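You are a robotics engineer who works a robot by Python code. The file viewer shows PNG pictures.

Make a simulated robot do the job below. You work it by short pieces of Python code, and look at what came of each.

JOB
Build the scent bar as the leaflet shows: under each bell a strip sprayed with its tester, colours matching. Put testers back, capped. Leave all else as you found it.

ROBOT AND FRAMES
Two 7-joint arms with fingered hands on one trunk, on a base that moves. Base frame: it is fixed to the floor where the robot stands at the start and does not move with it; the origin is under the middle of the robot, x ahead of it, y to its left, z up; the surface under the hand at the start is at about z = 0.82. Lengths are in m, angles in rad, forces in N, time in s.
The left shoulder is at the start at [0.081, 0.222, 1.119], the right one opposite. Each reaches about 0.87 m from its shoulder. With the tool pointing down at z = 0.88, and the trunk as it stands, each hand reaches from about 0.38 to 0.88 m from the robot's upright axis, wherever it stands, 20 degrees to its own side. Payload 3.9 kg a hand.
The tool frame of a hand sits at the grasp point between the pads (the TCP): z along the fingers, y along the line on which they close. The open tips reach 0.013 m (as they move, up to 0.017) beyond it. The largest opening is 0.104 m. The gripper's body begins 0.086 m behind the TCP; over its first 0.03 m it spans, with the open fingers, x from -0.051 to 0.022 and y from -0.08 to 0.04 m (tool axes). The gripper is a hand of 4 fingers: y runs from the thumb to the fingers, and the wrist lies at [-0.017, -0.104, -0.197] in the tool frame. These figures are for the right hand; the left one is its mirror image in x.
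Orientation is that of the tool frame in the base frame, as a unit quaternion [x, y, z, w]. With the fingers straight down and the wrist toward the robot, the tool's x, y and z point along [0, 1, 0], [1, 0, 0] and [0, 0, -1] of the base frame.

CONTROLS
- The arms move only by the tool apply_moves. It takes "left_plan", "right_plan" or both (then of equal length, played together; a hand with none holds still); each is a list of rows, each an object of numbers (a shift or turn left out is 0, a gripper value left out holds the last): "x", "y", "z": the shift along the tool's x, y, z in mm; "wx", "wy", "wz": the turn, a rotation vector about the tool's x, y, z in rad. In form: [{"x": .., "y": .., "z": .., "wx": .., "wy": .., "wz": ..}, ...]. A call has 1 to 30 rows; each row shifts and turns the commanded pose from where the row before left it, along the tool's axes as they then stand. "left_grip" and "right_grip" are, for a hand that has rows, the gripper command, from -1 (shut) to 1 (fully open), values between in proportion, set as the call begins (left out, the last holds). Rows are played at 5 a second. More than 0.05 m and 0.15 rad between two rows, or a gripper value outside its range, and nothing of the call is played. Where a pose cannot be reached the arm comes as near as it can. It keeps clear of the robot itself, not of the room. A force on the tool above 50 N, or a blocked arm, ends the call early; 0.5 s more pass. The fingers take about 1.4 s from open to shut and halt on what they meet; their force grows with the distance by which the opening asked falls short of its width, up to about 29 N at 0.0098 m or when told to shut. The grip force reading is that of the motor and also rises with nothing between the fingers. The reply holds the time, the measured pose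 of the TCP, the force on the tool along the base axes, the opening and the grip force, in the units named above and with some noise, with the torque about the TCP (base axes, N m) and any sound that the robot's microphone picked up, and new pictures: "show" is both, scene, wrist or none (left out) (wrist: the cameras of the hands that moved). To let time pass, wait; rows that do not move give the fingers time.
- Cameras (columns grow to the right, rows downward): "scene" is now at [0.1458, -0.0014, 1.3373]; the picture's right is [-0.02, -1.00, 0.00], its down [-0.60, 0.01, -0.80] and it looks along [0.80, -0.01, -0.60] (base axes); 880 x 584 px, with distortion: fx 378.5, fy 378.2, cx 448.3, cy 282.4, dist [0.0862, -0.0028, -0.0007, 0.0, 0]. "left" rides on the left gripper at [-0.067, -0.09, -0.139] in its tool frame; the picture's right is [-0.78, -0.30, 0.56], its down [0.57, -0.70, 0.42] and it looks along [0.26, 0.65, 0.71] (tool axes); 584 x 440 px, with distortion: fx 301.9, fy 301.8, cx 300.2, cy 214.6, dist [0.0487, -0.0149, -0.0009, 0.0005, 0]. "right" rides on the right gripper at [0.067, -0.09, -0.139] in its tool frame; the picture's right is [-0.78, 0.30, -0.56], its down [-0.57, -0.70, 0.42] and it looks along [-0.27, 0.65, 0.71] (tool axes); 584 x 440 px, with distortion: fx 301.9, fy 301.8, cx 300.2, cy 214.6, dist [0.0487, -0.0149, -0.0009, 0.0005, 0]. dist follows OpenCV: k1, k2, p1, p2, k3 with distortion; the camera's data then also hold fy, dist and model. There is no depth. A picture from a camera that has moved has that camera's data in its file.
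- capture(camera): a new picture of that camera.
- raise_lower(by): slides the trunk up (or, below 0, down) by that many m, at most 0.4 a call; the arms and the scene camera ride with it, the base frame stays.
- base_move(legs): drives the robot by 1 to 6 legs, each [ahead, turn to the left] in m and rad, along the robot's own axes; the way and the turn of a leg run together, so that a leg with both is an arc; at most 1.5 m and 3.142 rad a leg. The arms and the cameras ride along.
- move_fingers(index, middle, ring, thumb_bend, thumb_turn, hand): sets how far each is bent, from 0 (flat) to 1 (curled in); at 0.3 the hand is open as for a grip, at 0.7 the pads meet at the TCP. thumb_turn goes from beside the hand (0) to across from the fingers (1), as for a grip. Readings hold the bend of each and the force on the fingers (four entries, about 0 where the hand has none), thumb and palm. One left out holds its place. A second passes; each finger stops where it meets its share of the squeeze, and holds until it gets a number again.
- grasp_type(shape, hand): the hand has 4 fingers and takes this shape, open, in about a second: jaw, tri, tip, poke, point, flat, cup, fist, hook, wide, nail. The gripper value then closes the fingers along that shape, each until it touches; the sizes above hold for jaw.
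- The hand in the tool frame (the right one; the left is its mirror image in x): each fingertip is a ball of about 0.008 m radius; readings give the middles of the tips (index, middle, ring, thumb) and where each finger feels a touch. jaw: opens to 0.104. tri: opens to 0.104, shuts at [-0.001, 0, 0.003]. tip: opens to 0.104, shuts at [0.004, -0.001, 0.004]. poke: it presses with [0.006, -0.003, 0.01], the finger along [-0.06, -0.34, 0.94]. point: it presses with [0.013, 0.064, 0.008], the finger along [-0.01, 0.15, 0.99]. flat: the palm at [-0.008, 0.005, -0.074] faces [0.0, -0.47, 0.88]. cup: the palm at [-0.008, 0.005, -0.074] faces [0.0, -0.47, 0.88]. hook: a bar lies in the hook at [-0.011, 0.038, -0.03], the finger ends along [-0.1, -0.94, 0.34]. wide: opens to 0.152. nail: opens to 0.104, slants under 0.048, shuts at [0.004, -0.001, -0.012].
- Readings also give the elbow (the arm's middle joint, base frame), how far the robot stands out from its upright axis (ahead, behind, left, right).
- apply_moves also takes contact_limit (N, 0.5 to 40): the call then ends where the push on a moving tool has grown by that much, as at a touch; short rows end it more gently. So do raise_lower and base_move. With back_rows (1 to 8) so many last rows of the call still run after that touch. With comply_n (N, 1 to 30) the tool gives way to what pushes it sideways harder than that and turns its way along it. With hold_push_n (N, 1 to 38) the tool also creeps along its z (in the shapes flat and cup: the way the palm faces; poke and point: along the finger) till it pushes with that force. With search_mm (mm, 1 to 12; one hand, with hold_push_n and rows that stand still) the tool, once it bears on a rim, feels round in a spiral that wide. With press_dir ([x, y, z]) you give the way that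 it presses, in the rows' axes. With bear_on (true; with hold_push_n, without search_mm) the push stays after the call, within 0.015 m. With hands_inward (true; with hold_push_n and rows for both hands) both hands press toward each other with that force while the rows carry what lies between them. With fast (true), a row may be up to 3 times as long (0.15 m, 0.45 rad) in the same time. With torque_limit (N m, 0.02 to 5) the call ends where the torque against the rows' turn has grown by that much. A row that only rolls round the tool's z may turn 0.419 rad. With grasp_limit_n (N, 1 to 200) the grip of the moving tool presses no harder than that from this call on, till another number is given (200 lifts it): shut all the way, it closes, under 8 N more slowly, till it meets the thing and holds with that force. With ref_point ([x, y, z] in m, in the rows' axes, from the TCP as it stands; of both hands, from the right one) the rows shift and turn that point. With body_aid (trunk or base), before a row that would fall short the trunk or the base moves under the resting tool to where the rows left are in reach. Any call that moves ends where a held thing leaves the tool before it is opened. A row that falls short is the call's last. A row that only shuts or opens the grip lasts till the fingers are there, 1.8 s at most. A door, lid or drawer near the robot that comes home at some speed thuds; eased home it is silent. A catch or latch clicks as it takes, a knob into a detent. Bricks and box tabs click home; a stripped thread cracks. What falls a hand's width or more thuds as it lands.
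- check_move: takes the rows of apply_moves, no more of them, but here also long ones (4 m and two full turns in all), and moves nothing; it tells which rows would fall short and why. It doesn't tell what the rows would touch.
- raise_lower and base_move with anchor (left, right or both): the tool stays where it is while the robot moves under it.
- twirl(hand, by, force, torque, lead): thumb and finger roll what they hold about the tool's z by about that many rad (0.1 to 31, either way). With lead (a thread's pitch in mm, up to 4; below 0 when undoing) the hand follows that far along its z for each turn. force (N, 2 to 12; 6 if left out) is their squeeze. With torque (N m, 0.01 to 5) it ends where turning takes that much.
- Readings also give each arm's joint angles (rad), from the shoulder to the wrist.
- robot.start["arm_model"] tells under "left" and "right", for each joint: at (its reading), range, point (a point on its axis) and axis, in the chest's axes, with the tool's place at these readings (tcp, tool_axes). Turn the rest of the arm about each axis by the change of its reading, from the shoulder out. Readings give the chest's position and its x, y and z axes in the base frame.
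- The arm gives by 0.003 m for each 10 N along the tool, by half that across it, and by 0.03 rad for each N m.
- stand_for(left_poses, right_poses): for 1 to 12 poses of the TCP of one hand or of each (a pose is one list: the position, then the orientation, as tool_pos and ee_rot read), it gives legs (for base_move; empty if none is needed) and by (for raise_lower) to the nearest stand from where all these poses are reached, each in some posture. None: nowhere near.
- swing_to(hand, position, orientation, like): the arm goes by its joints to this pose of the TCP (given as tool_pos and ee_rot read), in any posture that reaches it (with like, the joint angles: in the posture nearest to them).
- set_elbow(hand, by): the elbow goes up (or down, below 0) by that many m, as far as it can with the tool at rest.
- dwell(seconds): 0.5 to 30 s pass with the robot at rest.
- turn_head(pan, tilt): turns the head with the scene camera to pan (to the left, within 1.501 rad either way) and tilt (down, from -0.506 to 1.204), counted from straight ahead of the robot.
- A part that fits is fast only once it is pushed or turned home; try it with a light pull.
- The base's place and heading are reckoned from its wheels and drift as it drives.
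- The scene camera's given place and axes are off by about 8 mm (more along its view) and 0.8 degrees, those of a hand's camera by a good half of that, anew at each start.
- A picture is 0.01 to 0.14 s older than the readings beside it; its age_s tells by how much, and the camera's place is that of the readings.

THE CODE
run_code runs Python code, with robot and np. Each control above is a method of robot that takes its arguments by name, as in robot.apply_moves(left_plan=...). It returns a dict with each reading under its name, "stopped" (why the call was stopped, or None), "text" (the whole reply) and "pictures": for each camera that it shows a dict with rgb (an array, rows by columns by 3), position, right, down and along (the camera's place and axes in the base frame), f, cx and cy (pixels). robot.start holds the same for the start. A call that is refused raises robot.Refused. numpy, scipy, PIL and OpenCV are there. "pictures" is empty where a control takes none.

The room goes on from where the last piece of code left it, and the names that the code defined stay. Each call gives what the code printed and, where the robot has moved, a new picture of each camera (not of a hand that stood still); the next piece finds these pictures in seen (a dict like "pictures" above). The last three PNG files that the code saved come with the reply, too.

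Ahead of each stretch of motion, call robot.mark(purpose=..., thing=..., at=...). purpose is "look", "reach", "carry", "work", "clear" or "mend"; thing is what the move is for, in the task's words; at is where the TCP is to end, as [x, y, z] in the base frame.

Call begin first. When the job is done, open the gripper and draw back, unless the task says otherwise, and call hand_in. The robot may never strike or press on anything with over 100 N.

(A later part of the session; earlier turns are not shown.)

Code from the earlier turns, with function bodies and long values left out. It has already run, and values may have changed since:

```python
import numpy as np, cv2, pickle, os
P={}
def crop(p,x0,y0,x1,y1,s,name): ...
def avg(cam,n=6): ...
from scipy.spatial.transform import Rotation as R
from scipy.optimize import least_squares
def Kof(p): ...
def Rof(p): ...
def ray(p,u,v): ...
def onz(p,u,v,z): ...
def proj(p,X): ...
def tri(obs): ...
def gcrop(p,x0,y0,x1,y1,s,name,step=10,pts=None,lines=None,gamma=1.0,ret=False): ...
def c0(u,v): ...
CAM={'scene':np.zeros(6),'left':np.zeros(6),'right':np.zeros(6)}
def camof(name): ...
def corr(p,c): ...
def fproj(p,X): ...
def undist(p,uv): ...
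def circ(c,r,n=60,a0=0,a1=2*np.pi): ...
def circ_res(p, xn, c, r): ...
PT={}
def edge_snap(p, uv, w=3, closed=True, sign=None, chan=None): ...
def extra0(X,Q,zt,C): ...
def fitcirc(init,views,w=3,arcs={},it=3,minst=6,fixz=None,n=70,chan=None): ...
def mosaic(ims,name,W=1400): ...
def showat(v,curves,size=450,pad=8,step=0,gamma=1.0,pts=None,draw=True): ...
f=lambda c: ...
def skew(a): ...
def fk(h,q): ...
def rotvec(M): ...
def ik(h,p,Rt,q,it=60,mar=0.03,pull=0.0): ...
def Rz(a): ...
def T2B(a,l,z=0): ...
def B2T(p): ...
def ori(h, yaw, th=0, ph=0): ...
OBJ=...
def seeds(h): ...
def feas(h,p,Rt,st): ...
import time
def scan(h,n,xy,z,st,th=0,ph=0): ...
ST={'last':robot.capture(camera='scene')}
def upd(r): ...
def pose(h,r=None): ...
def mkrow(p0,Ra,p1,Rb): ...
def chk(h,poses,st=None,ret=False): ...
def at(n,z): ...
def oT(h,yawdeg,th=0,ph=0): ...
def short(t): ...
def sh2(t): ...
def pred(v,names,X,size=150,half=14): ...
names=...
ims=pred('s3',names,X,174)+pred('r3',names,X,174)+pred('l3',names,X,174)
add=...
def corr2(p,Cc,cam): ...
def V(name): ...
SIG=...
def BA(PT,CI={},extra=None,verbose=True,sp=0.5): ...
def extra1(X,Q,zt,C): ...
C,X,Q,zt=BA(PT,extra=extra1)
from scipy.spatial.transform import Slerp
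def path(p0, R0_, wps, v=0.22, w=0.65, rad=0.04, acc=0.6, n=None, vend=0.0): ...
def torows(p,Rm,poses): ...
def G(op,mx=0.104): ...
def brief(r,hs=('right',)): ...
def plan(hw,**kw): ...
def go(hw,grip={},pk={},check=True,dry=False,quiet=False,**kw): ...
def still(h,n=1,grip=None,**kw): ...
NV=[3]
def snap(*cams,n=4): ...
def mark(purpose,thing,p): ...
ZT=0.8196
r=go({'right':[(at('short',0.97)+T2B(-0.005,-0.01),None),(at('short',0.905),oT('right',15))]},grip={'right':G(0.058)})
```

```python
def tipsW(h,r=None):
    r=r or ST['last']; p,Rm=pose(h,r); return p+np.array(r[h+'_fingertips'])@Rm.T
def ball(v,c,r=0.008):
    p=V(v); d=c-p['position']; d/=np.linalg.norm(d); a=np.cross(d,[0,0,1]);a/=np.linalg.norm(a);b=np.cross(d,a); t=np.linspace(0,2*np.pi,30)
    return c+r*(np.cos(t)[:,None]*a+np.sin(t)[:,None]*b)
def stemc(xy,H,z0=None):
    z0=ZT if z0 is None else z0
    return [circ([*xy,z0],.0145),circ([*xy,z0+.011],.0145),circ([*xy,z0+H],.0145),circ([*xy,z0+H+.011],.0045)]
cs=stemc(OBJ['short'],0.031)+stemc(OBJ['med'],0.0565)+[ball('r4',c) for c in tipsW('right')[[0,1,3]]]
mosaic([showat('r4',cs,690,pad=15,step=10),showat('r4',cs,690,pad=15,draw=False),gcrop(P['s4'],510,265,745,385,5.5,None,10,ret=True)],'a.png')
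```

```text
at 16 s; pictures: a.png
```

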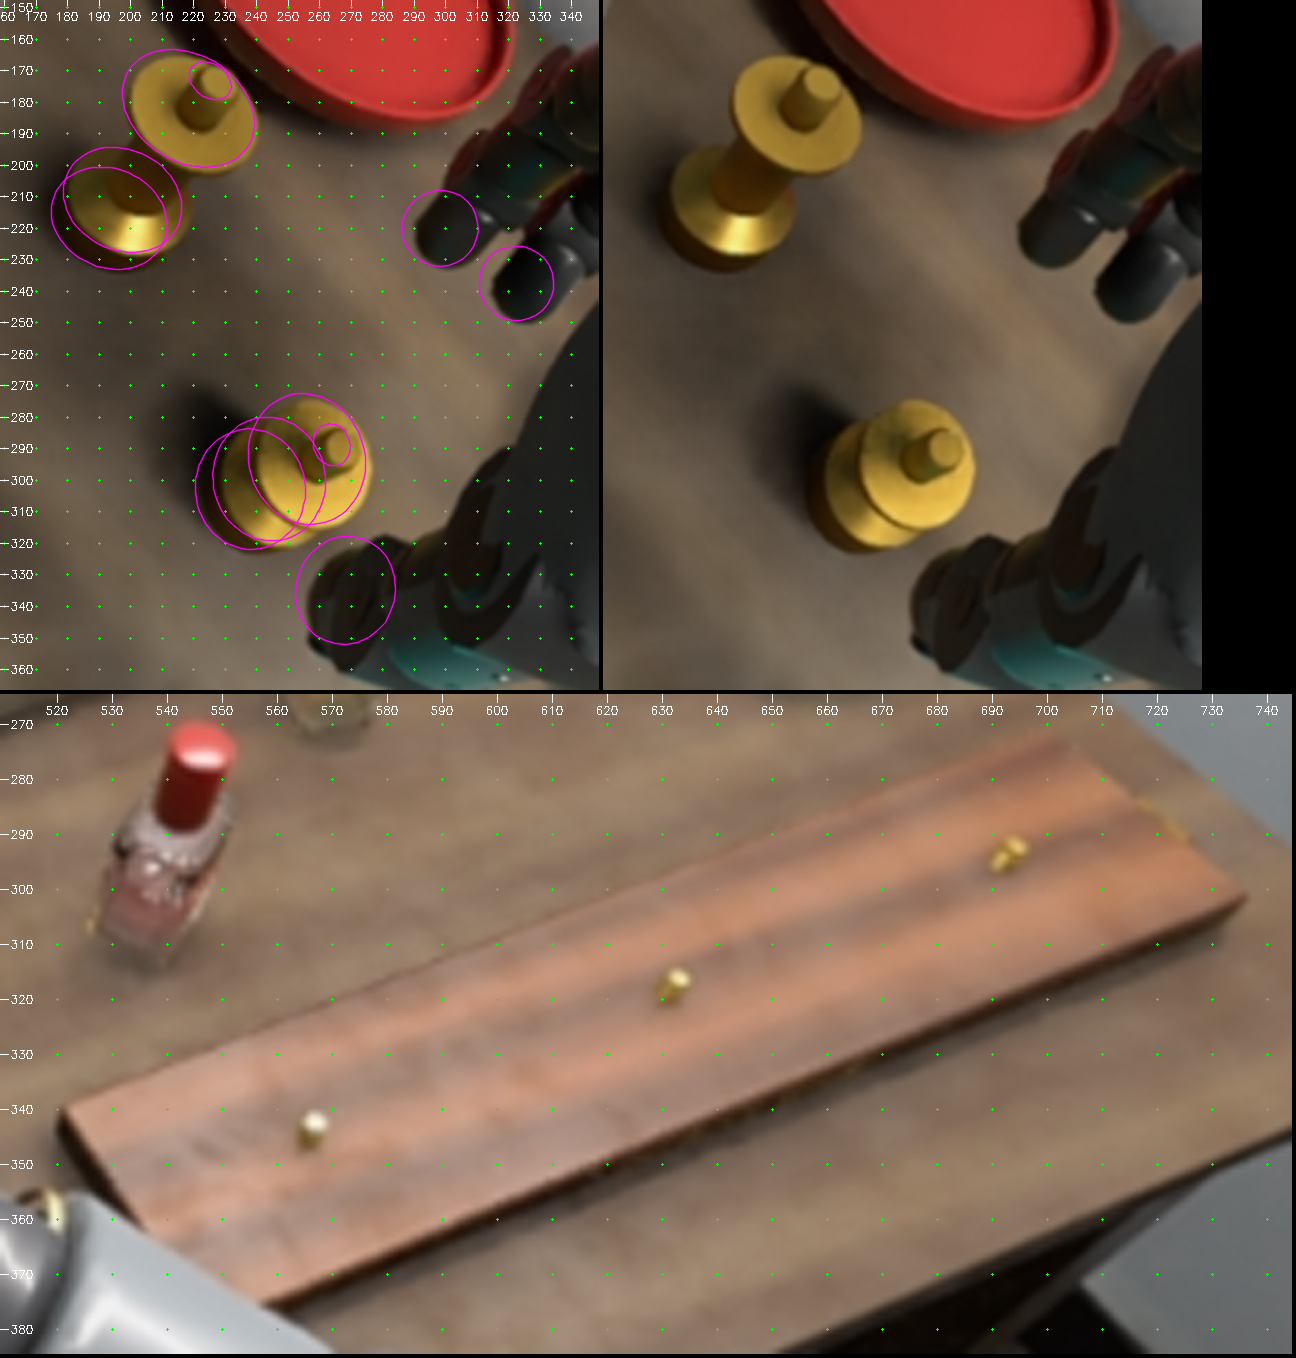

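```python
PT['shortpin'].append(('r4',265.2,289.5));PT['medpin'].append(('r4',227.5,174.0));PT['peg1'].append(('s4',566.8,342.3));PT['knobY'].append(('s4',481.8,284.2))
def rebundle(verbose=False):
    global X,Q
    C,X,Q,zt=BA(PT,extra=extra1,verbose=verbose); CAM.update({c:C[c].copy() for c in C})
    for n,k in dict(tall='tallpin',med='medpin',short='shortpin',bellT='knobT',bellY='knobY',bellR='knobR',botT='capT',botR='capR',botY='capY',peg1='peg1',peg2='peg2',peg3='peg3').items():
        OBJ[n]=X[k][:2].copy()
    print({k:np.round(X[k],4).tolist() for k in ['tallpin','medpin','shortpin','peg1','peg2','peg3','t2F']})
rebundle()
mark('reach','short stem',at('short',0.8425))
r=go({'right':[(at('short',0.8425),oT('right',15))]},grip={'right':G(0.05)},pk=dict(v=0.1,acc=0.3))
r=still('right',1,grip=-1)
vs=snap('right')
```

```text
{'scene': array([ 3.5, -1.5, -2.6, -9.6, 16.7, -7.9]), 'left': array([-2.4, -0.6,  3.2,  3.5,  6.4,  1.9]), 'right': array([ 2.6,  1.6,  0.9, -1.2, -0.6,  0.8]), 'old': array([-4.4,  1.3, -0. , -0. ,  0.1,  1.2])} cost 37.59889350826092
{'tallpin': [0.5589, 0.0054, 0.9143], 'medpin': [0.7145, -0.0293, 0.8879], 'shortpin': [0.6712, -0.0935, 0.8628], 'peg1': [0.3674, -0.3465, 0.851], 'peg2': [0.3251, -0.49, 0.851], 'peg3': [0.2827, -0.6334, 0.851], 't2F': [0.6513, 0.2892, 0.8205]}
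6 rows
right T [0.6702 0.0988 0.8428] B [ 0.6711 -0.0923  0.8428] F [-0.7, -0.8, 0.7] M [0.03, -0.01, 0.0] op 0.0486 gf 0.1 ff [0.0, 0.0, 0.0, 0.1, 0.0, 0.0]
   q [0.265, 0.216, -0.574, 1.66, 0.061, -1.159, 0.45] elbowT [ 0.2678 -0.1046  0.9931] z [-0.0043 -0.0014 -1.    ] tips [[0.0099, 0.0333, 0.0036], [-0.0109, 0.033, 0.0043], [-0.0304, -0.0068, -0.0537], [-0.0008, -0.0325, 0.003]]
t 17.3 stopped None chest z 1.2612 {"right joints allow a turn about the tool's z of": [0.873, -2.269]}
right T [0.6693 0.0981 0.8436] B [ 0.6701 -0.0927  0.8436] F [-0.8, -1.2, 2.3] M [-0.03, -0.05, -0.08] op 0.0136 gf 25.0 ff [10.8, 9.0, 0.0, 0.1, 18.5, 0.0]
   q [0.265, 0.218, -0.574, 1.663, 0.059, -1.159, 0.45] elbowT [ 0.2678 -0.1046  0.9931] z [-0.0029 -0.0028 -1.    ] tips [[0.008, 0.0117, 0.0045], [-0.0101, 0.0135, 0.0038], [-0.0303, -0.0066, -0.0593], [0.0007, -0.0162, 0.0023]]
t 19.4 stopped None chest z 1.2612 {'left_mean force': [0.12, -0.01, 0.13], 'right_mean force': [0.38, -0.26, 0.28], 'right_touch': [[0.0056, 0.0108, -0.001], [-0.0067, 0.0105, 0.0131], None, [-0.0011, -0.0142, -0.0002]], "right joints allow a turn about the tool's z of": [0.873, -2.269]}
views ['r5']
at 19 s; pictures: scene, right
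```

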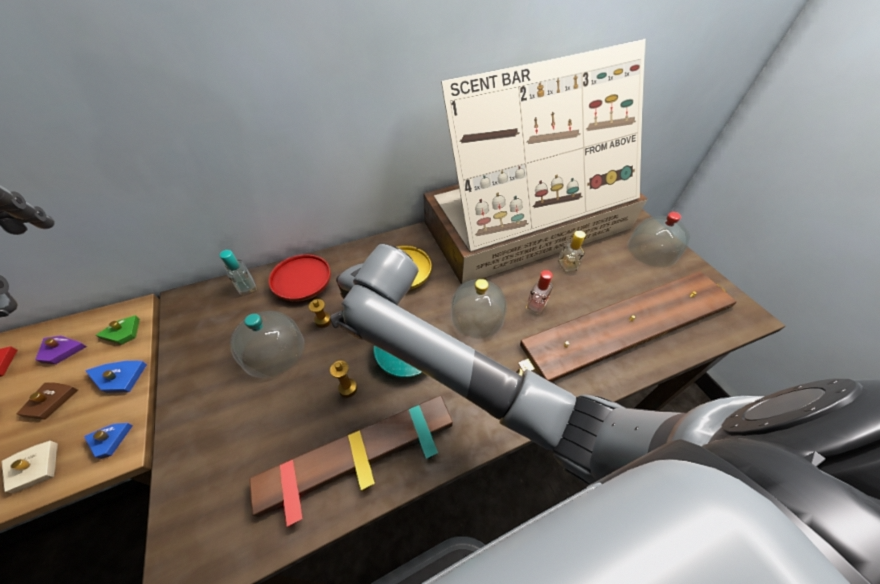

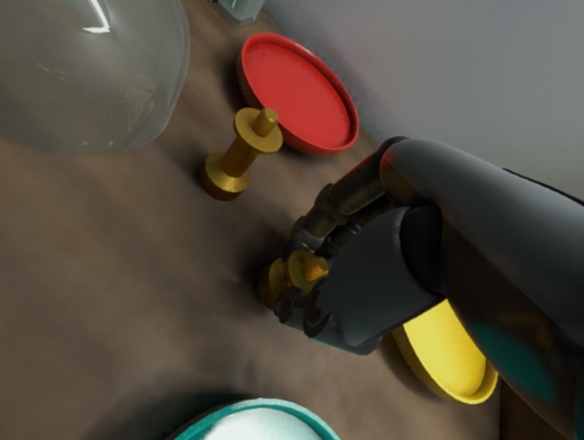

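```python
p,Rm=pose('right')
tw=[p+Rm@np.array(t) for t in r['right_touch'] if t is not None]
cs=stemc(OBJ['short'],0.031)+[ball('r5',c) for c in tipsW('right')[[0,1,3]]]
mosaic([showat('r5',cs,690,pad=15,step=10,gamma=0.6,pts=fproj(V('r5'),np.array(tw))),showat('r5',cs,690,pad=15,draw=False,gamma=0.6)],'a.png')
print(r['text'])
```

```text
t: 19.4
left_tool_pos: [0.7267, 0.21, 1.151]
left_ee_rot: [0.798, 0.603, 0.001, 0.0]
left_ft_force: [1.3, 0.4, 0.3]
left_mean force: [0.12, -0.01, 0.13]
left_torque: [0.0, -0.01, 0.01]
left_opening: 0.1036
left_gripper_force: 0.0
left_shape: jaw
left_bend: [0.3, 0.3, 0.3, 0.3, 0.98]
left_finger forces: [0.0, 0.0, 0.1, 0.0, 0.0, 0.1]
left_fingertips: [[-0.0121, 0.0588, 0.0026], [0.0118, 0.06, 0.0036], [0.0349, 0.0605, 0.0005], [0.0, -0.0596, 0.001]]
left_joint angles: [0.567, 0.419, -0.051, 2.166, 0.389, -2.011, 0.424]
left_elbow: [0.4678, 0.3632, 1.0593]
right_tool_pos: [0.6701, -0.0927, 0.8436]
right_ee_rot: [0.716, 0.698, -0.002, 0.0]
right_ft_force: [-0.8, -1.2, 2.3]
right_mean force: [0.38, -0.26, 0.28]
right_torque: [-0.03, -0.05, -0.08]
right_opening: 0.0136
right_gripper_force: 25.0
right_shape: tri
right_bend: [0.67, 0.66, 0.98, 0.62, 1.0]
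right_finger forces: [10.8, 9.0, 0.0, 0.1, 18.5, 0.0]
right_fingertips: [[0.008, 0.0117, 0.0045], [-0.0101, 0.0135, 0.0038], [-0.0303, -0.0066, -0.0593], [0.0007, -0.0162, 0.0023]]
right_touch: [[0.0056, 0.0108, -0.001], [-0.0067, 0.0105, 0.0131], -, [-0.0011, -0.0142, -0.0002]]
right_joint angles: [0.265, 0.218, -0.574, 1.663, 0.059, -1.159, 0.45]
right_elbow: [0.2279, -0.1752, 0.9931]
right joints allow a turn about the tool's z of: [0.873, -2.269]
trunk travel left (down, up): [-0.714, 0.226]
robot x, y, heading: [0.1309, 0.1312, -0.278]
stands out: [0.635, 0.235, 0.387, 0.336]
chest position: [0.1333, 0.1284, 1.2612]
chest axes: [[0.9622, -0.2723, 0.0], [0.2723, 0.9622, 0.0], [0.0, 0.0, 1.0]]
head pan, tilt: [-0.421, 0.88]
at 19 s; pictures: a.png
```

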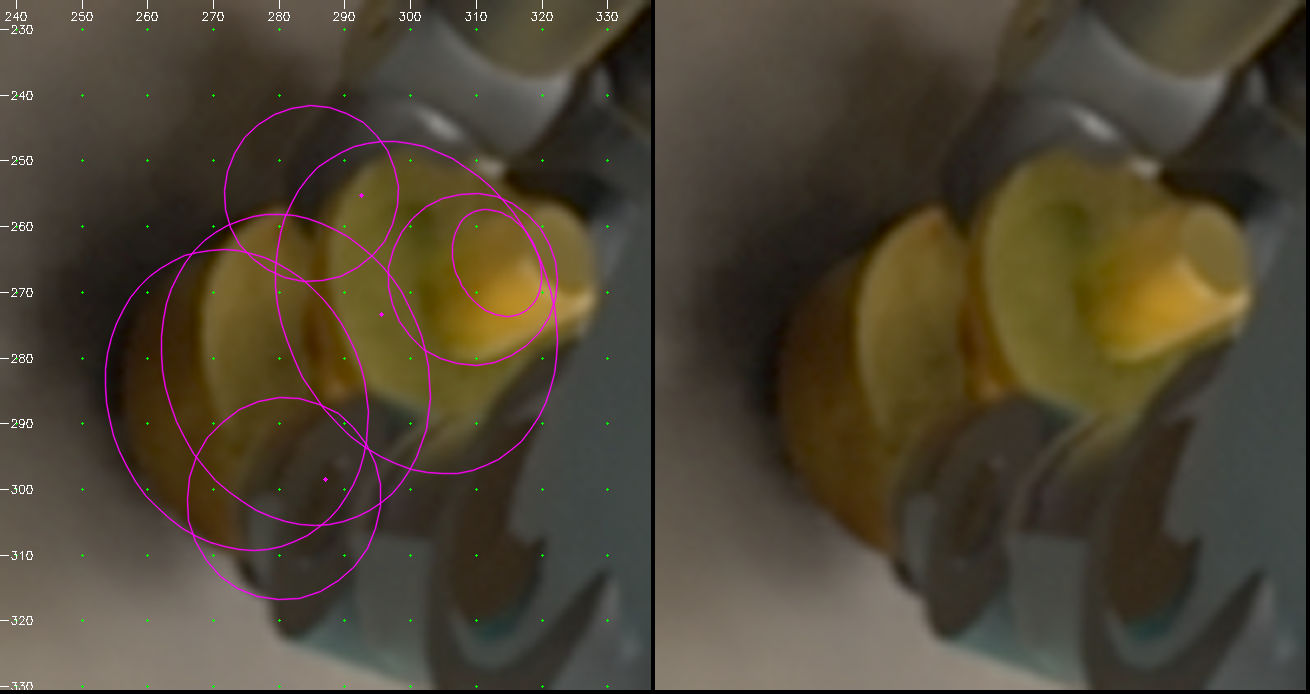

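```python
gcrop(P['r4'],165,155,285,330,7,'a.png',10,gamma=0.7)
for n,c in [('short',[*OBJ['short'],0.851,0.014]),('med',[*OBJ['med'],0.877,0.014])]:
    f=fitcirc(c,['r4','r3','r0'],w=3); print(n,'flange',f['init'],[(v,len(e)) for v,e in f['obs']])
f=fitcirc([*OBJ['med'],0.832,0.014],['r4'],w=2.5,arcs={'r4':(1.6,4.4)},fixz=0.832);print(f['init'])
```

```text
short flange [ 0.6709 -0.0942  0.8522  0.014 ] [('r4', 69), ('r3', 58), ('r0', 51)]
med flange [ 0.7146 -0.0297  0.876   0.0142] [('r4', 67), ('r3', 70), ('r0', 62)]
[ 0.7155 -0.0298  0.832   0.0153]
at 19 s; pictures: a.png
```

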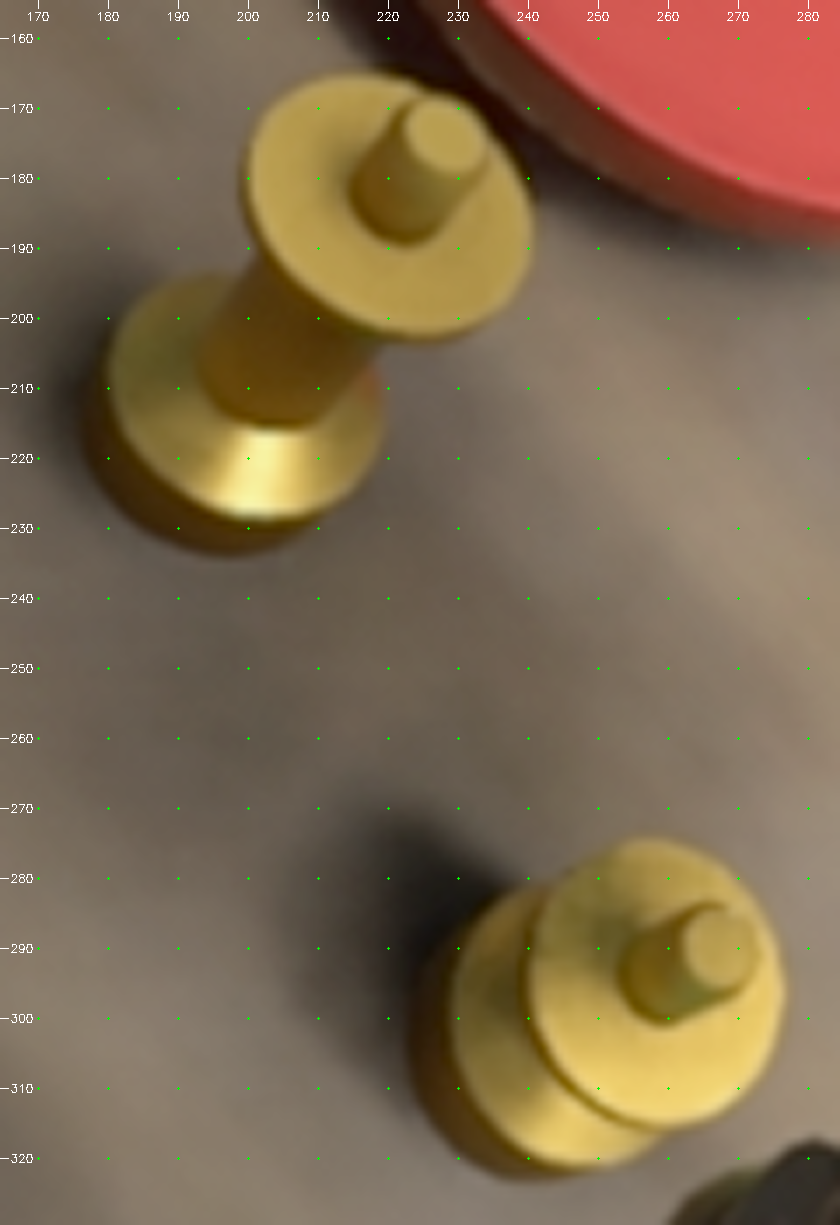

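```python
def px(x0,y0,s,pts,off=(0,0)): return [(x0+(a-off[0]+.5)/s-.5,y0+(b-off[1]+.5)/s-.5) for a,b in pts]
def axisR(ab): return R.from_rotvec([ab[0],ab[1],0]).as_matrix()
def rev_res(p,uv,base,Ra,z,r):
    # edge points against a circle at height z, radius r, of a body with its base point and frame Ra
    q=dict(p); q['position']=Ra.T@(p['position']-base)
    for k in ['right','down','along']: q[k]=Ra.T@p[k]
    xn=undist(p,uv)
    if r==0: return (fproj(q,np.array([0,0,z]))-np.array(uv)).ravel()
    return circ_res(q,xn,[0,0,z],r)
def fitrev(obs,base0,tiltsig=0.1,zsig=None,R0_=np.eye(3)):
    def f(x):
        r=[rev_res(V(v),uv,x[:3],R0_@axisR(x[3:]),z,rr)/0.4 for v,uv,z,rr in obs]+[x[3:]/tiltsig]
        if zsig: r.append([(x[2]-base0[2])/zsig])
        return np.concatenate(r)
    s=least_squares(f,np.r_[base0,0,0],x_scale=0.01,loss='soft_l1')
    cov=np.linalg.inv(s.jac.T@s.jac)
    print('base',s.x[:3],'axis',(R0_@axisR(s.x[3:]))[:,2],'rms px',round(0.4*np.sqrt(np.mean(s.fun**2)),2),'sd',np.sqrt(np.diag(cov)))
    return s.x[:3],R0_@axisR(s.x[3:])
A=lambda pts:px(165,155,7,pts)
medo=dict(bot=A([(82,420),(100,480),(160,535),(230,557),(290,541)]),top=A([(109,370),(130,310),(180,275),(135,455),(200,505),(270,520),(345,495),(385,420)]),fl=A([(250,190),(280,105),(350,74),(280,268),(350,320),(430,336),(505,300),(534,225)]),pin=A([(446,135)]))
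sho=dict(bot=A([(408,1040),(425,1110),(470,1160),(530,1181),(425,970)]),top=A([(450,1010),(470,940),(515,895),(470,1095),(520,1145),(590,1167)]),fl=A([(530,975),(560,885),(650,840),(740,880),(785,990),(750,1090),(670,1126),(570,1078)]),pin=A([(720,946)]))
def f(x):
    rf,zt_,rF,Hm,Hs,pin=x[:6]; out=[]
    for o,H,xy in [(medo,Hm,x[6:8]),(sho,Hs,x[8:10])]:
        b=np.array([*xy,0.8205])
        for k,z,r_ in [('bot',0,rf),('top',zt_,rf),('fl',H,rF),('pin',H+pin,0)]: out.append(rev_res(V('r4'),o[k],b,np.eye(3),z,r_))
    return np.concatenate(out)
s=least_squares(f,[.0145,.011,.014,.056,.031,.011,*OBJ['med'],*OBJ['short']],x_scale=.01);print(s.x,np.std(s.fun))
rf,zf,rF,Hm,Hs,pinl=s.x[:6]
ob=[('r5',[(256.6,284.3),(259.0,271.3),(264.3,262.9),(259.0,296.5),(265.1,304.9),(272.7,309.7)],0,rf),('r5',[(268.4,275.1),(270.7,264.5),(275.7,258.8),(269.8,286.6),(272.7,294.2)],zf,rf),('r5',[(287.8,268.3),(290.2,256.1),(294.8,250.7),(290.2,278.9),(294.8,285.0)],Hs,rF),('r5',[(323,263.2)],Hs+pinl,0)]
b,Ra=fitrev(ob,[*OBJ['short'],0.821],zsig=0.002)
p,Rm=pose('right');print('tool',Rm.T@(b-p),Rm.T@Ra[:,2])
```

```text
[ 0.0154  0.0108  0.0144  0.0539  0.0287  0.0128  0.7156 -0.03    0.6722 -0.0956] 0.2790189932555869
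base [ 0.6712 -0.0949  0.8204] axis [ 0.1068 -0.1058  0.9886] rms px 0.71 sd [0.0006 0.0004 0.0014 0.0137 0.0144]
tool [-0.0021  0.0012  0.0232] [-0.1059  0.1067 -0.9886]
at 19 s; pictures: none, as the robot has not moved
```

```python
def upright(h,axis_t,yawdeg):
    # tool orientation with about this yaw for which the tool-frame vector axis_t points straight up
    Rt=oT(h,yawdeg); a=Rt@axis_t; a/=np.linalg.norm(a); c=np.cross(a,[0,0,1.]); s=np.linalg.norm(c)
    return (R.from_rotvec(c/s*np.arctan2(s,a[2])).as_matrix() if s>1e-9 else np.eye(3))@Rt
bt,at_=Rm.T@(b-p),Rm.T@Ra[:,2]
Rg=upright('right',at_,0)
tg=at('peg3',0.872)-Rg@bt
mark('carry','short stem to the right peg',at('peg3',0.84)-Rg@bt)
r=go({'right':[(p+[0,0,0.05],Rm),(p+T2B(-0.03,-0.05,0.13),None),(T2B(0.50,-0.30,0.985),None),(tg+[0,0,0.06],Rg),(tg,Rg)]},pk=dict(rad=0.05))
vs=snap('scene','right')
```

```text
21 rows
right T [ 0.4488 -0.5277  0.8891] B [ 0.2836 -0.632   0.8891] F [-0.8, 0.1, -1.4] M [-0.01, 0.01, -0.01] op 0.0122 gf 29.4 ff [18.8, 24.5, 0.1, 0.0, 29.4, 0.0]
   q [-0.295, 0.651, 0.764, 1.576, 1.101, -1.141, -0.759] elbowT [ 0.1039 -0.2531  1.0487] z [ 0.0746 -0.1286 -0.9889] tips [[0.008, 0.0117, 0.0045], [-0.0115, 0.0123, 0.0044], [-0.0297, -0.0043, -0.065], [0.0014, -0.0158, 0.0028]]
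t 24.6 stopped None chest z 1.2611 {'right_touch': [[0.007, 0.0119, 0.0006], [-0.0067, 0.0116, 0.0128], None, [0.0001, -0.014, -0.0002]], "right joints allow a turn about the tool's z of": [3.84, -2.443]}
views ['s6', 'r6']
at 25 s; pictures: scene, right
```

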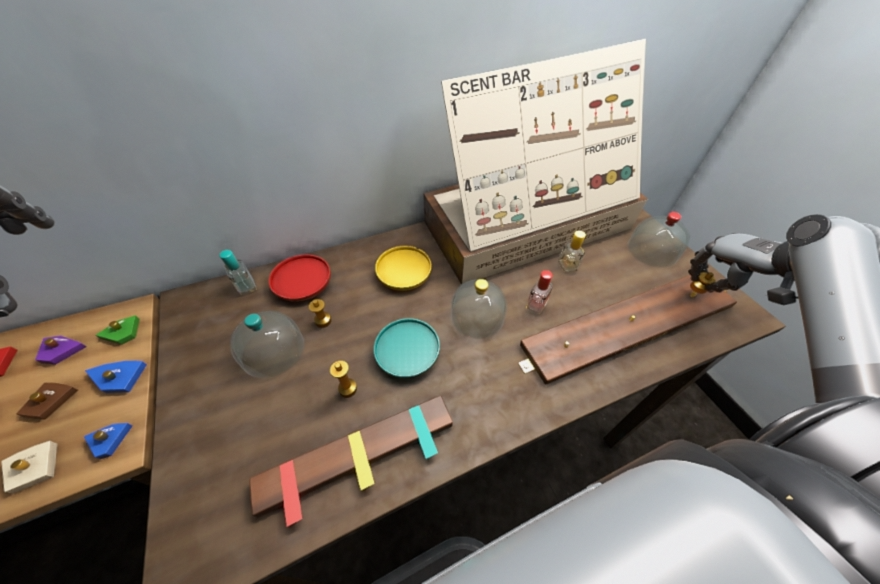

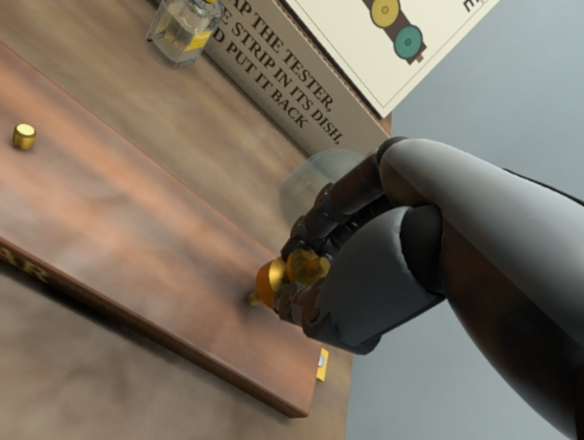

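```python
def cmdpose(h):
    def q(**k):
        r=robot.check_move(**{h+'_plan':[k]}); return np.mean(r[h+' fingertips at the last pose, as now bent (base frame)'],0)
    o=q(x=0.0); ex=(q(x=1500.)-o)/1.5; ey=(q(y=1500.)-o)/1.5
    M=np.c_[ex,ey,np.cross(ex,ey)]; u,_,vt=np.linalg.svd(M); M=u@vt
    return o-M@np.mean(ST['last'][h+'_fingertips'],0),M
t=time.time();pc,Rc=cmdpose('right');print(time.time()-t)
p,Rm=pose('right');print(pc,p,tg,R.from_matrix(Rc@Rm.T).as_rotvec(),R.from_matrix(Rc@Rg.T).as_rotvec())
b2=p+Rm@bt;a2=Rm@at_
def revc(b,Ra,prof): return [b+circ([0,0,z],r_)@Ra.T for z,r_ in prof]
def frame(a):
    c=np.cross([0,0,1.],a);s=np.linalg.norm(c); return R.from_rotvec(c/max(s,1e-12)*np.arctan2(s,a[2])).as_matrix()
def sprof(H): return [(0,rf),(zf,rf),(H,rF),(H+pinl,.0042)]
cs=revc(b2,frame(a2),sprof(Hs))+[circ(X['peg3'],.0045),circ(X['peg3']-[0,0,.011],.0045)]
mosaic([showat('r6',cs,690,pad=15,step=10,gamma=0.6),showat('r6',cs,690,pad=15,draw=False,gamma=0.6),showat('s6',cs,450,pad=12,gamma=0.7),showat('s6',cs,450,pad=12,draw=False,gamma=0.7),showat('r6',[circ(X['peg2'],.0045),circ(X['peg2']-[0,0,.011],.0045)],450,pad=10,step=10)],'a.png')
```

```text
3.4943227767944336
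[ 0.2841 -0.6308  0.8899] [ 0.2836 -0.632   0.8891] [ 0.2804 -0.628   0.8946] [ 0.0016 -0.0062  0.0008] [ 0.0041 -0.0072  0.0066]
at 25 s; pictures: scene, a.png
```

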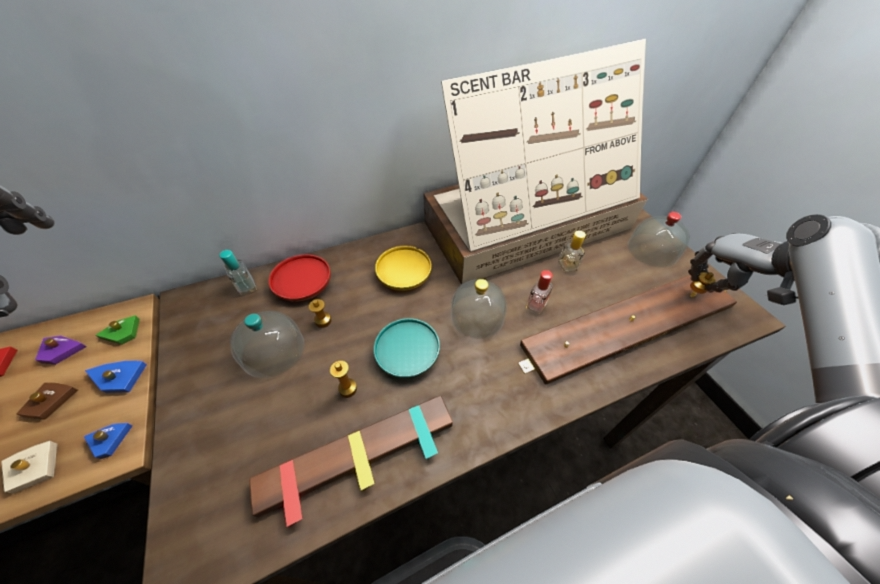

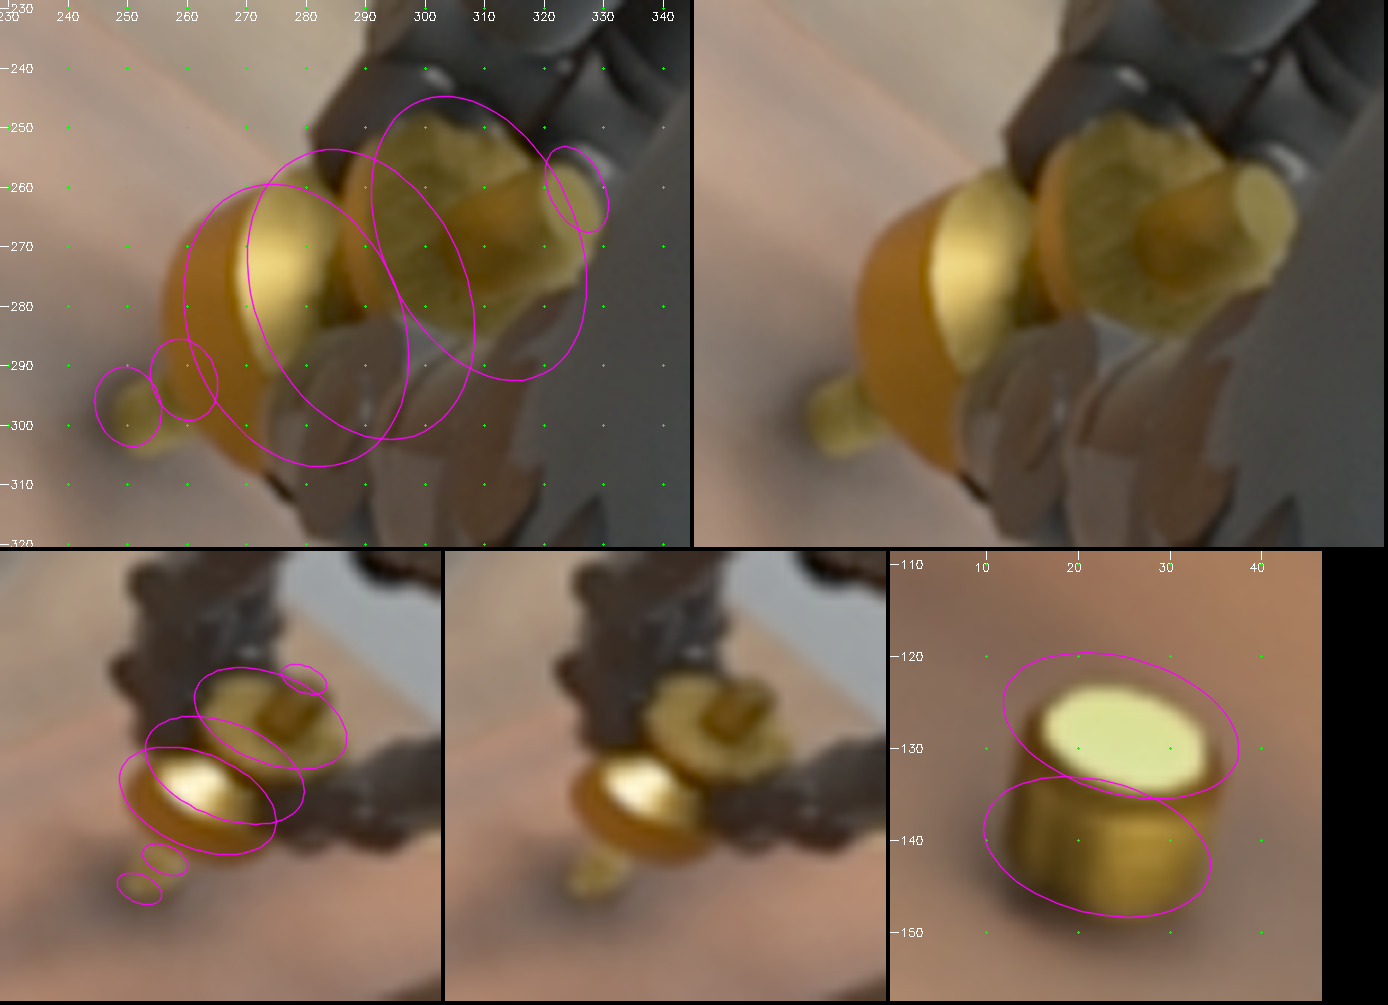

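```python
PT['peg2'].append(('r6',25.0,129.2))
PT['peg3b']=[('r6',252.3,298.8),('s3',691.6,295.3)]
def extra2(X,Q,zt,C): return extra1_(X,Q,zt,C)+list((X['peg3b']-X['peg3']+[0,0,.010])/[.0002,.0002,.0007])
if 'extra1_' not in globals(): extra1_=extra1
extra1=extra2
rebundle()
def grid(u0,X0,v0,Y0,s,pts,off=0): return [(u0+(a-off-X0)/s,v0+(b-Y0)/s) for a,b in pts]
A=lambda pts:grid(240,68,240,68,5.95,pts,694)
ob=[('r6',A([(856,320),(868,255),(905,212),(868,385),(905,440),(955,472)]),0,rf),('r6',A([(931,270),(942,210),(975,175),(938,330),(957,368)]),zf,rf),('r6',A([(1062,220),(1073,160),(1100,122),(1072,275),(1100,312)]),Hs,rF),('r6',A([(1266,202)]),Hs+pinl,0)]
b,Ra=fitrev(ob,b2,zsig=0.0015)
print(rev_res(V('r6'),ob[0][1],b,Ra,0,rf),rev_res(V('r6'),ob[2][1],b,Ra,Hs,rF))
bt,at_=Rm.T@(b-p),Rm.T@Ra[:,2];print('tool',bt,at_,'peg',X['peg3'],onz(V('r6'),252.3,298.8,X['peg3b'][2]))
cs=revc(b,Ra,sprof(Hs))+[circ(X['peg3'],.004),circ(X['peg3b'],.004)]
mosaic([showat('r6',cs,690,pad=15,step=10,gamma=0.6),showat('s6',cs,550,pad=12,gamma=0.7)],'a.png')
```

```text
{'scene': array([ 3.1, -1.5, -2.7, -9.3, 17.6, -7.9]), 'left': array([-2.6, -0.7,  4.1,  4. ,  6.6,  1.6]), 'right': array([ 2.7,  1.7,  2.2, -0.3, -0.6,  1.2]), 'old': array([-4.8,  1. , -0. , -0. ,  0.1,  1.1])} cost 38.97493235842501
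{'tallpin': [0.5597, 0.0051, 0.9131], 'medpin': [0.7155, -0.0298, 0.887], 'shortpin': [0.6723, -0.0941, 0.8615], 'peg1': [0.3674, -0.3472, 0.8504], 'peg2': [0.325, -0.4911, 0.8504], 'peg3': [0.2824, -0.6352, 0.8503], 't2F': [0.6519, 0.2892, 0.8196]}
base [ 0.2844 -0.6363  0.864 ] axis [ 0.0486 -0.0788  0.9957] rms px 0.5 sd [0.0007 0.0007 0.0014 0.018  0.0144]
[ 0.4138  0.0157  0.0117  0.8457  0.1517 -1.0377] [ 0.4255 -0.6861 -0.4759  0.947  -0.684 ]
tool [-0.0013 -0.0008  0.0254] [-0.1646  0.174  -0.9709] peg [ 0.2824 -0.6352  0.8503] [ 0.2822 -0.6354  0.8403]
at 25 s; pictures: a.png
```

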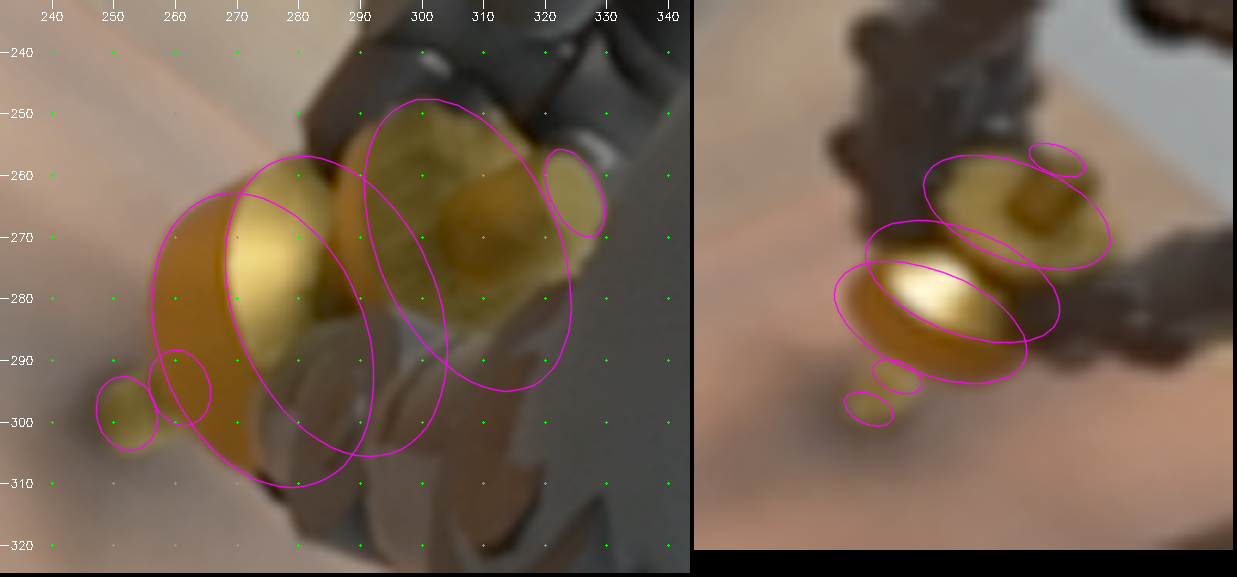

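```python
P['s6']=dict(avg('scene',10),state=ST['last'])
gcrop(P['s6'],680,260,725,305,22,'a.png',5,gamma=0.7)
```

```text
at 25 s; pictures: a.png
```

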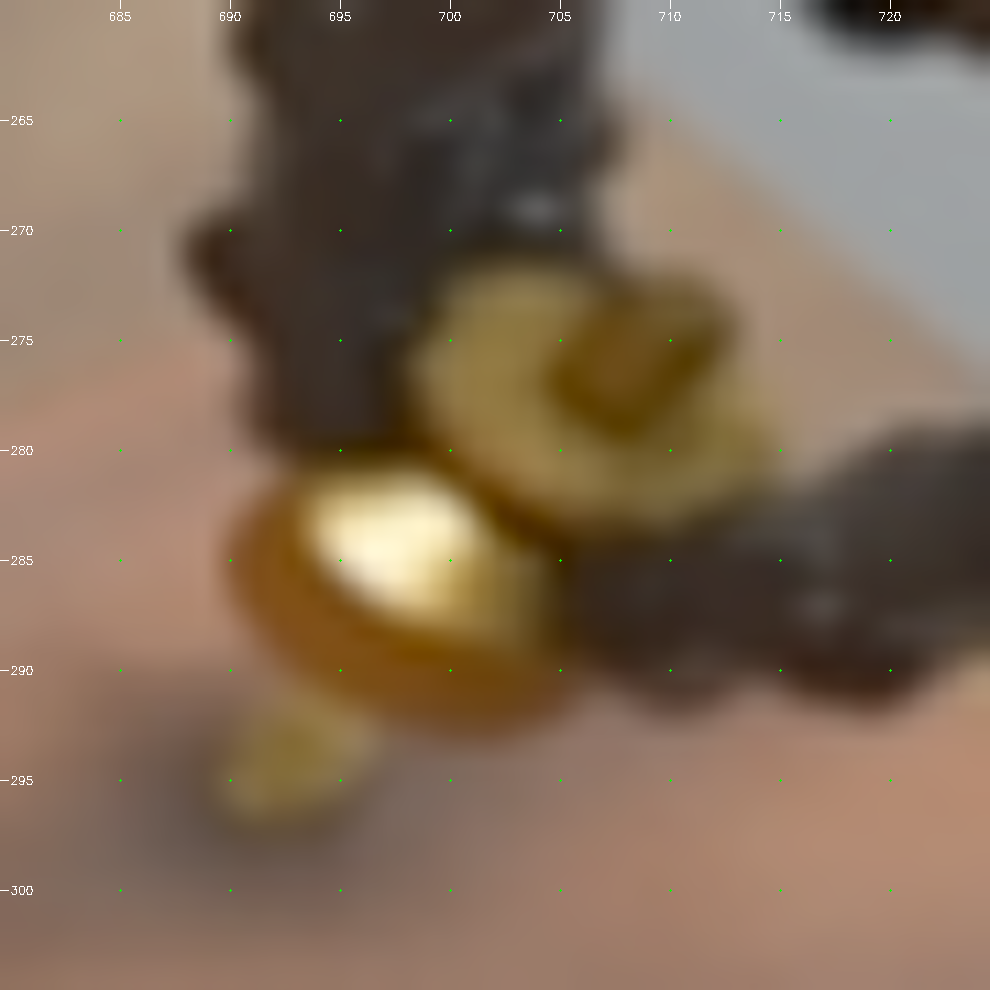

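```python
for rf_ in [0.0154,0.015,0.0146]:
    ob2=[(v,uv,z,(rf_ if r_==rf else r_)) for v,uv,z,r_ in ob]+[('s6',[(710.3,273.6)],Hs+pinl,0),('s6',[(707.2,277.2)],Hs,0),('s6',[(689.7,286),(691.5,289),(695,291.5),(701,293.2),(705,291.8)],0,rf_)]
    b,Ra=fitrev(ob2,b2)
```

```text
base [ 0.2836 -0.6354  0.866 ] axis [ 0.0301 -0.0598  0.9978] rms px 0.54 sd [0.0005 0.0005 0.0007 0.0119 0.0128]
base [ 0.2835 -0.6346  0.8661] axis [ 0.031  -0.0755  0.9967] rms px 0.52 sd [0.0005 0.0005 0.0007 0.0115 0.0128]
base [ 0.2833 -0.6339  0.8662] axis [ 0.0326 -0.0914  0.9953] rms px 0.51 sd [0.0004 0.0004 0.0007 0.0116 0.0123]
at 25 s; pictures: none, as the robot has not moved
```

```python
rf=0.015
def go(hw,grip={},pk={},check=True,dry=False,quiet=False,fine=False,**kw):
    org={h:(pose(h) if fine else cmdpose(h)) for h in hw}
    ps={h:path(*org[h],hw[h],**pk) for h in hw}; n=max(len(x) for x in ps.values())
    ps={h:(ps[h] if len(ps[h])==n else path(*org[h],hw[h],**{**pk,'n':n})) for h in hw}
    rows={h:torows(*org[h],ps[h]) for h in ps}
    if n>30: print('too long',n); raise RuntimeError('too long')
    if check:
        t=robot.check_move(**{h+'_plan':rows[h] for h in rows})['text']
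        if dry: print('DRY',n,t.split('\n')[0]); return None
        if not t.startswith('every'): print('CHECK',n,t); raise RuntimeError('out of reach')
    r=upd(robot.apply_moves(**{h+'_plan':rows[h] for h in rows},**{h+'_grip':g for h,g in grip.items()},**kw))
    if not quiet: print(n,'rows'); brief(r,list(hw))
    return r
def level(a):
    a=np.array(a,float);a/=np.linalg.norm(a); return frame(a).T
def vrows(h,dzs):
    Rm=pose(h)[1]; return [dict(zip('xyz',map(float,Rm.T@np.array([0,0,d])))) for d in dzs]
def vmove(h,dzs,**kw):
    r=upd(robot.apply_moves(**{h+'_plan':vrows(h,dzs)},**kw)); brief(r,[h]); return r
def down_dir(h): return [float(a) for a in pose(h)[1].T@np.array([0,0,-1.])]
p,Rm=pose('right'); b=np.array([0.2835,-0.6346,0.866]); bt=Rm.T@(b-p)
Rg=level([0.025,-0.055,1])@Rm
pg=np.array([0.2823,-0.6353])
mark('carry','short stem onto the right peg',np.r_[pg,0.840]-Rg@bt)
r=go({'right':[(np.r_[pg,0.8545]-Rg@bt,Rg)]},pk=dict(v=0.05,w=0.2,acc=0.2),fine=True)
p,Rm=pose('right');print('foot',p+Rm@bt)
r=vmove('right',[-2]*9,contact_limit=6)
p,Rm=pose('right');print('foot',p+Rm@bt)
```

```text
4 rows
right T [ 0.4464 -0.5256  0.8803] B [ 0.2819 -0.6294  0.8803] F [-0.3, -0.6, -1.0] M [-0.03, 0.02, -0.01] op 0.0124 gf 29.0 ff [18.4, 26.6, 0.1, 0.0, 30.1, 0.0]
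   q [-0.312, 0.597, 0.77, 1.597, 1.094, -1.073, -0.817] elbowT [ 0.0954 -0.2384  1.0421] z [ 0.1039 -0.1807 -0.978 ] tips [[0.008, 0.0117, 0.0045], [-0.011, 0.0113, 0.0044], [-0.0297, -0.0043, -0.065], [0.0014, -0.0158, 0.0028]]
t 25.9 stopped None chest z 1.2611 {'right_touch': [[0.006, 0.0106, 0.0005], [-0.0076, 0.0097, 0.0122], None, [-0.0008, -0.0135, 0.0001]], "right joints allow a turn about the tool's z of": [4.014, -2.618]}
foot [ 0.2825 -0.6332  0.8574]
right T [ 0.4476 -0.5245  0.8733] B [ 0.2833 -0.6286  0.8733] F [0.0, 1.8, 0.2] M [0.02, -0.01, 0.01] op 0.0123 gf 29.2 ff [18.3, 28.6, 0.0, 0.1, 31.7, 0.1]
   q [-0.309, 0.595, 0.764, 1.585, 1.094, -1.063, -0.826] elbowT [ 0.0951 -0.2385  1.0405] z [ 0.1039 -0.1807 -0.978 ] tips [[0.008, 0.0117, 0.0045], [-0.011, 0.0113, 0.0044], [-0.0297, -0.0043, -0.065], [0.0003, -0.0165, 0.0023]]
t 27.5 stopped stopped in row 6 (right hand): the force on the tool changed by as much as was asked; the commanded pose now lies on the row's line, as far along as the tool got chest z 1.2611 {'right_touch': [[0.0076, 0.0103, 0.0021], [-0.007, 0.0103, 0.0123], None, [-0.0008, -0.0132, 0.0004]], "right joints allow a turn about the tool's z of": [4.014, -2.618], 'stopped in row 6 (right hand)': "the force on the tool changed by as much as was asked; the commanded pose now lies on the row's line, as far along as the tool got"}
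foot [ 0.2839 -0.6324  0.8504]
at 28 s; pictures: scene, right
```

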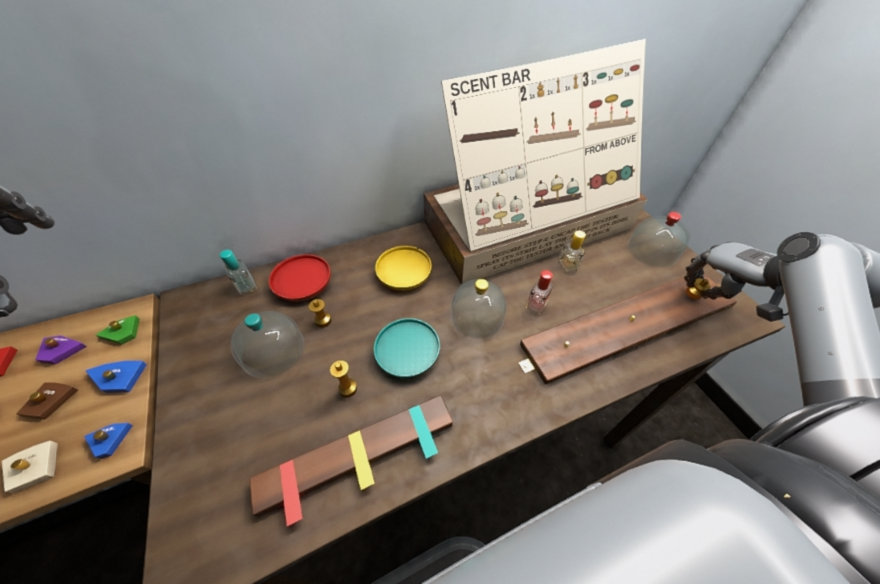

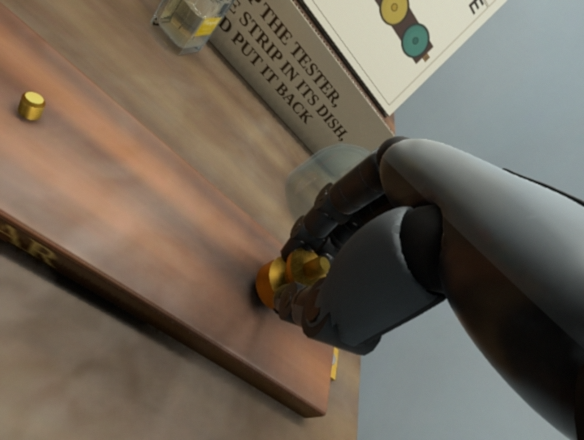

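```python
pc,Rc=cmdpose('right');p,Rm=pose('right');print('cmd-meas',pc-p)
d=np.r_[pg-(p+Rm@bt)[:2],0.0003]
mark('work','press short stem home on its peg',np.r_[pg,0.840]-Rm@bt)
r=upd(robot.apply_moves(right_plan=[dict(zip('xyz',map(float,Rm.T@d*1000/2)))]*2))
p,Rm=pose('right');print('foot',p+Rm@bt,r['right_ft_force'])
r=still('right',8,hold_push_n=14,search_mm=5,press_dir=down_dir('right'))
p,Rm=pose('right');print('foot',p+Rm@bt)
```

```text
cmd-meas [-0.0011 -0.0015 -0.0005]
foot [ 0.2816 -0.6359  0.8494] [1.8, 1.4, -2.0]
right T [ 0.4464 -0.5284  0.8674] B [ 0.2811 -0.632   0.8674] F [6.4, -0.1, 0.1] M [0.07, 0.18, -0.04] op 0.0144 gf 9.8 ff [9.6, 8.0, 0.0, 0.0, 9.3, 0.0]
   q [-0.311, 0.606, 0.757, 1.559, 1.112, -1.051, -0.843] elbowT [ 0.099  -0.2423  1.0439] z [ 0.1003 -0.1787 -0.9788] tips [[0.0078, 0.0147, 0.0049], [-0.01, 0.0129, 0.0052], [-0.03, -0.0074, -0.0576], [0.0012, -0.0157, 0.0025]]
t 45.7 stopped None chest z 1.2609 {'left_mean force': [-0.01, 0.0, -0.02], 'right_mean force': [0.62, 0.58, 3.83], 'right_touch': [[0.0075, 0.0152, 0.0007], [-0.0075, 0.0116, 0.0119], None, [0.0015, -0.012, 0.0058]], "right joints allow a turn about the tool's z of": [4.014, -2.618], 'the right tool went since the first touch': [-0.0013, -0.0004, 0.0005]}
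foot [ 0.2816 -0.6358  0.8445]
at 46 s; pictures: scene, right
```

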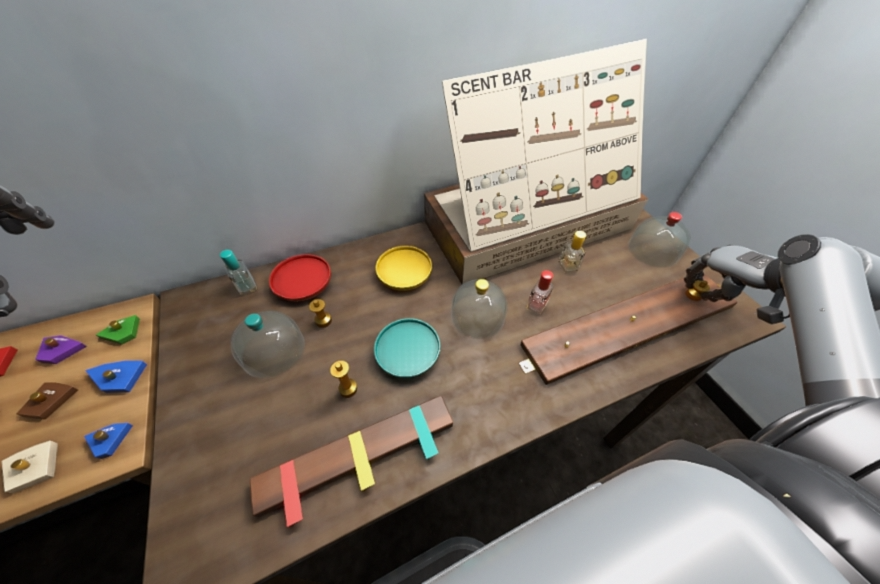

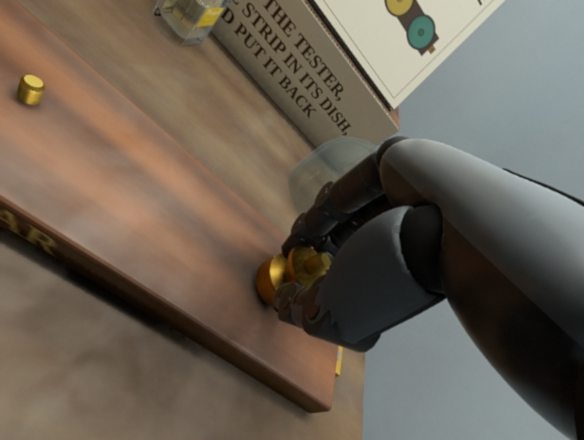

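```python
print([l for l in r['text'].split('\n') if not l.startswith(('left','right_'))])
vs=snap('scene','right',n=8)
cs=stemc(pg,Hs,0.8445)
cs=revc(np.r_[pg,0.8445],np.eye(3),sprof(Hs))
mosaic([showat(vs[1],cs,690,pad=15,step=10,gamma=0.6),showat(vs[1],cs,690,pad=15,draw=False,gamma=0.6),showat(vs[0],cs,550,pad=12,gamma=0.7),showat(vs[0],cs,550,pad=12,draw=False,gamma=0.7)],'a.png')
```

```text
['t: 45.7', "right joints allow a turn about the tool's z of: [4.014, -2.618]", 'the right tool went since the first touch: [-0.0013, -0.0004, 0.0005]', 'trunk travel left (down, up): [-0.714, 0.226]', 'robot x, y, heading: [0.1309, 0.1312, -0.278]', 'stands out: [0.628, 0.235, 0.387, 0.736]', 'chest position: [0.1344, 0.1293, 1.2609]', 'chest axes: [[0.9624, -0.2715, -0.0009], [0.2715, 0.9624, -0.0001], [0.0009, -0.0001, 1.0]]', 'head pan, tilt: [-0.421, 0.88]']
views ['s7', 'r7']
at 46 s; pictures: a.png
```

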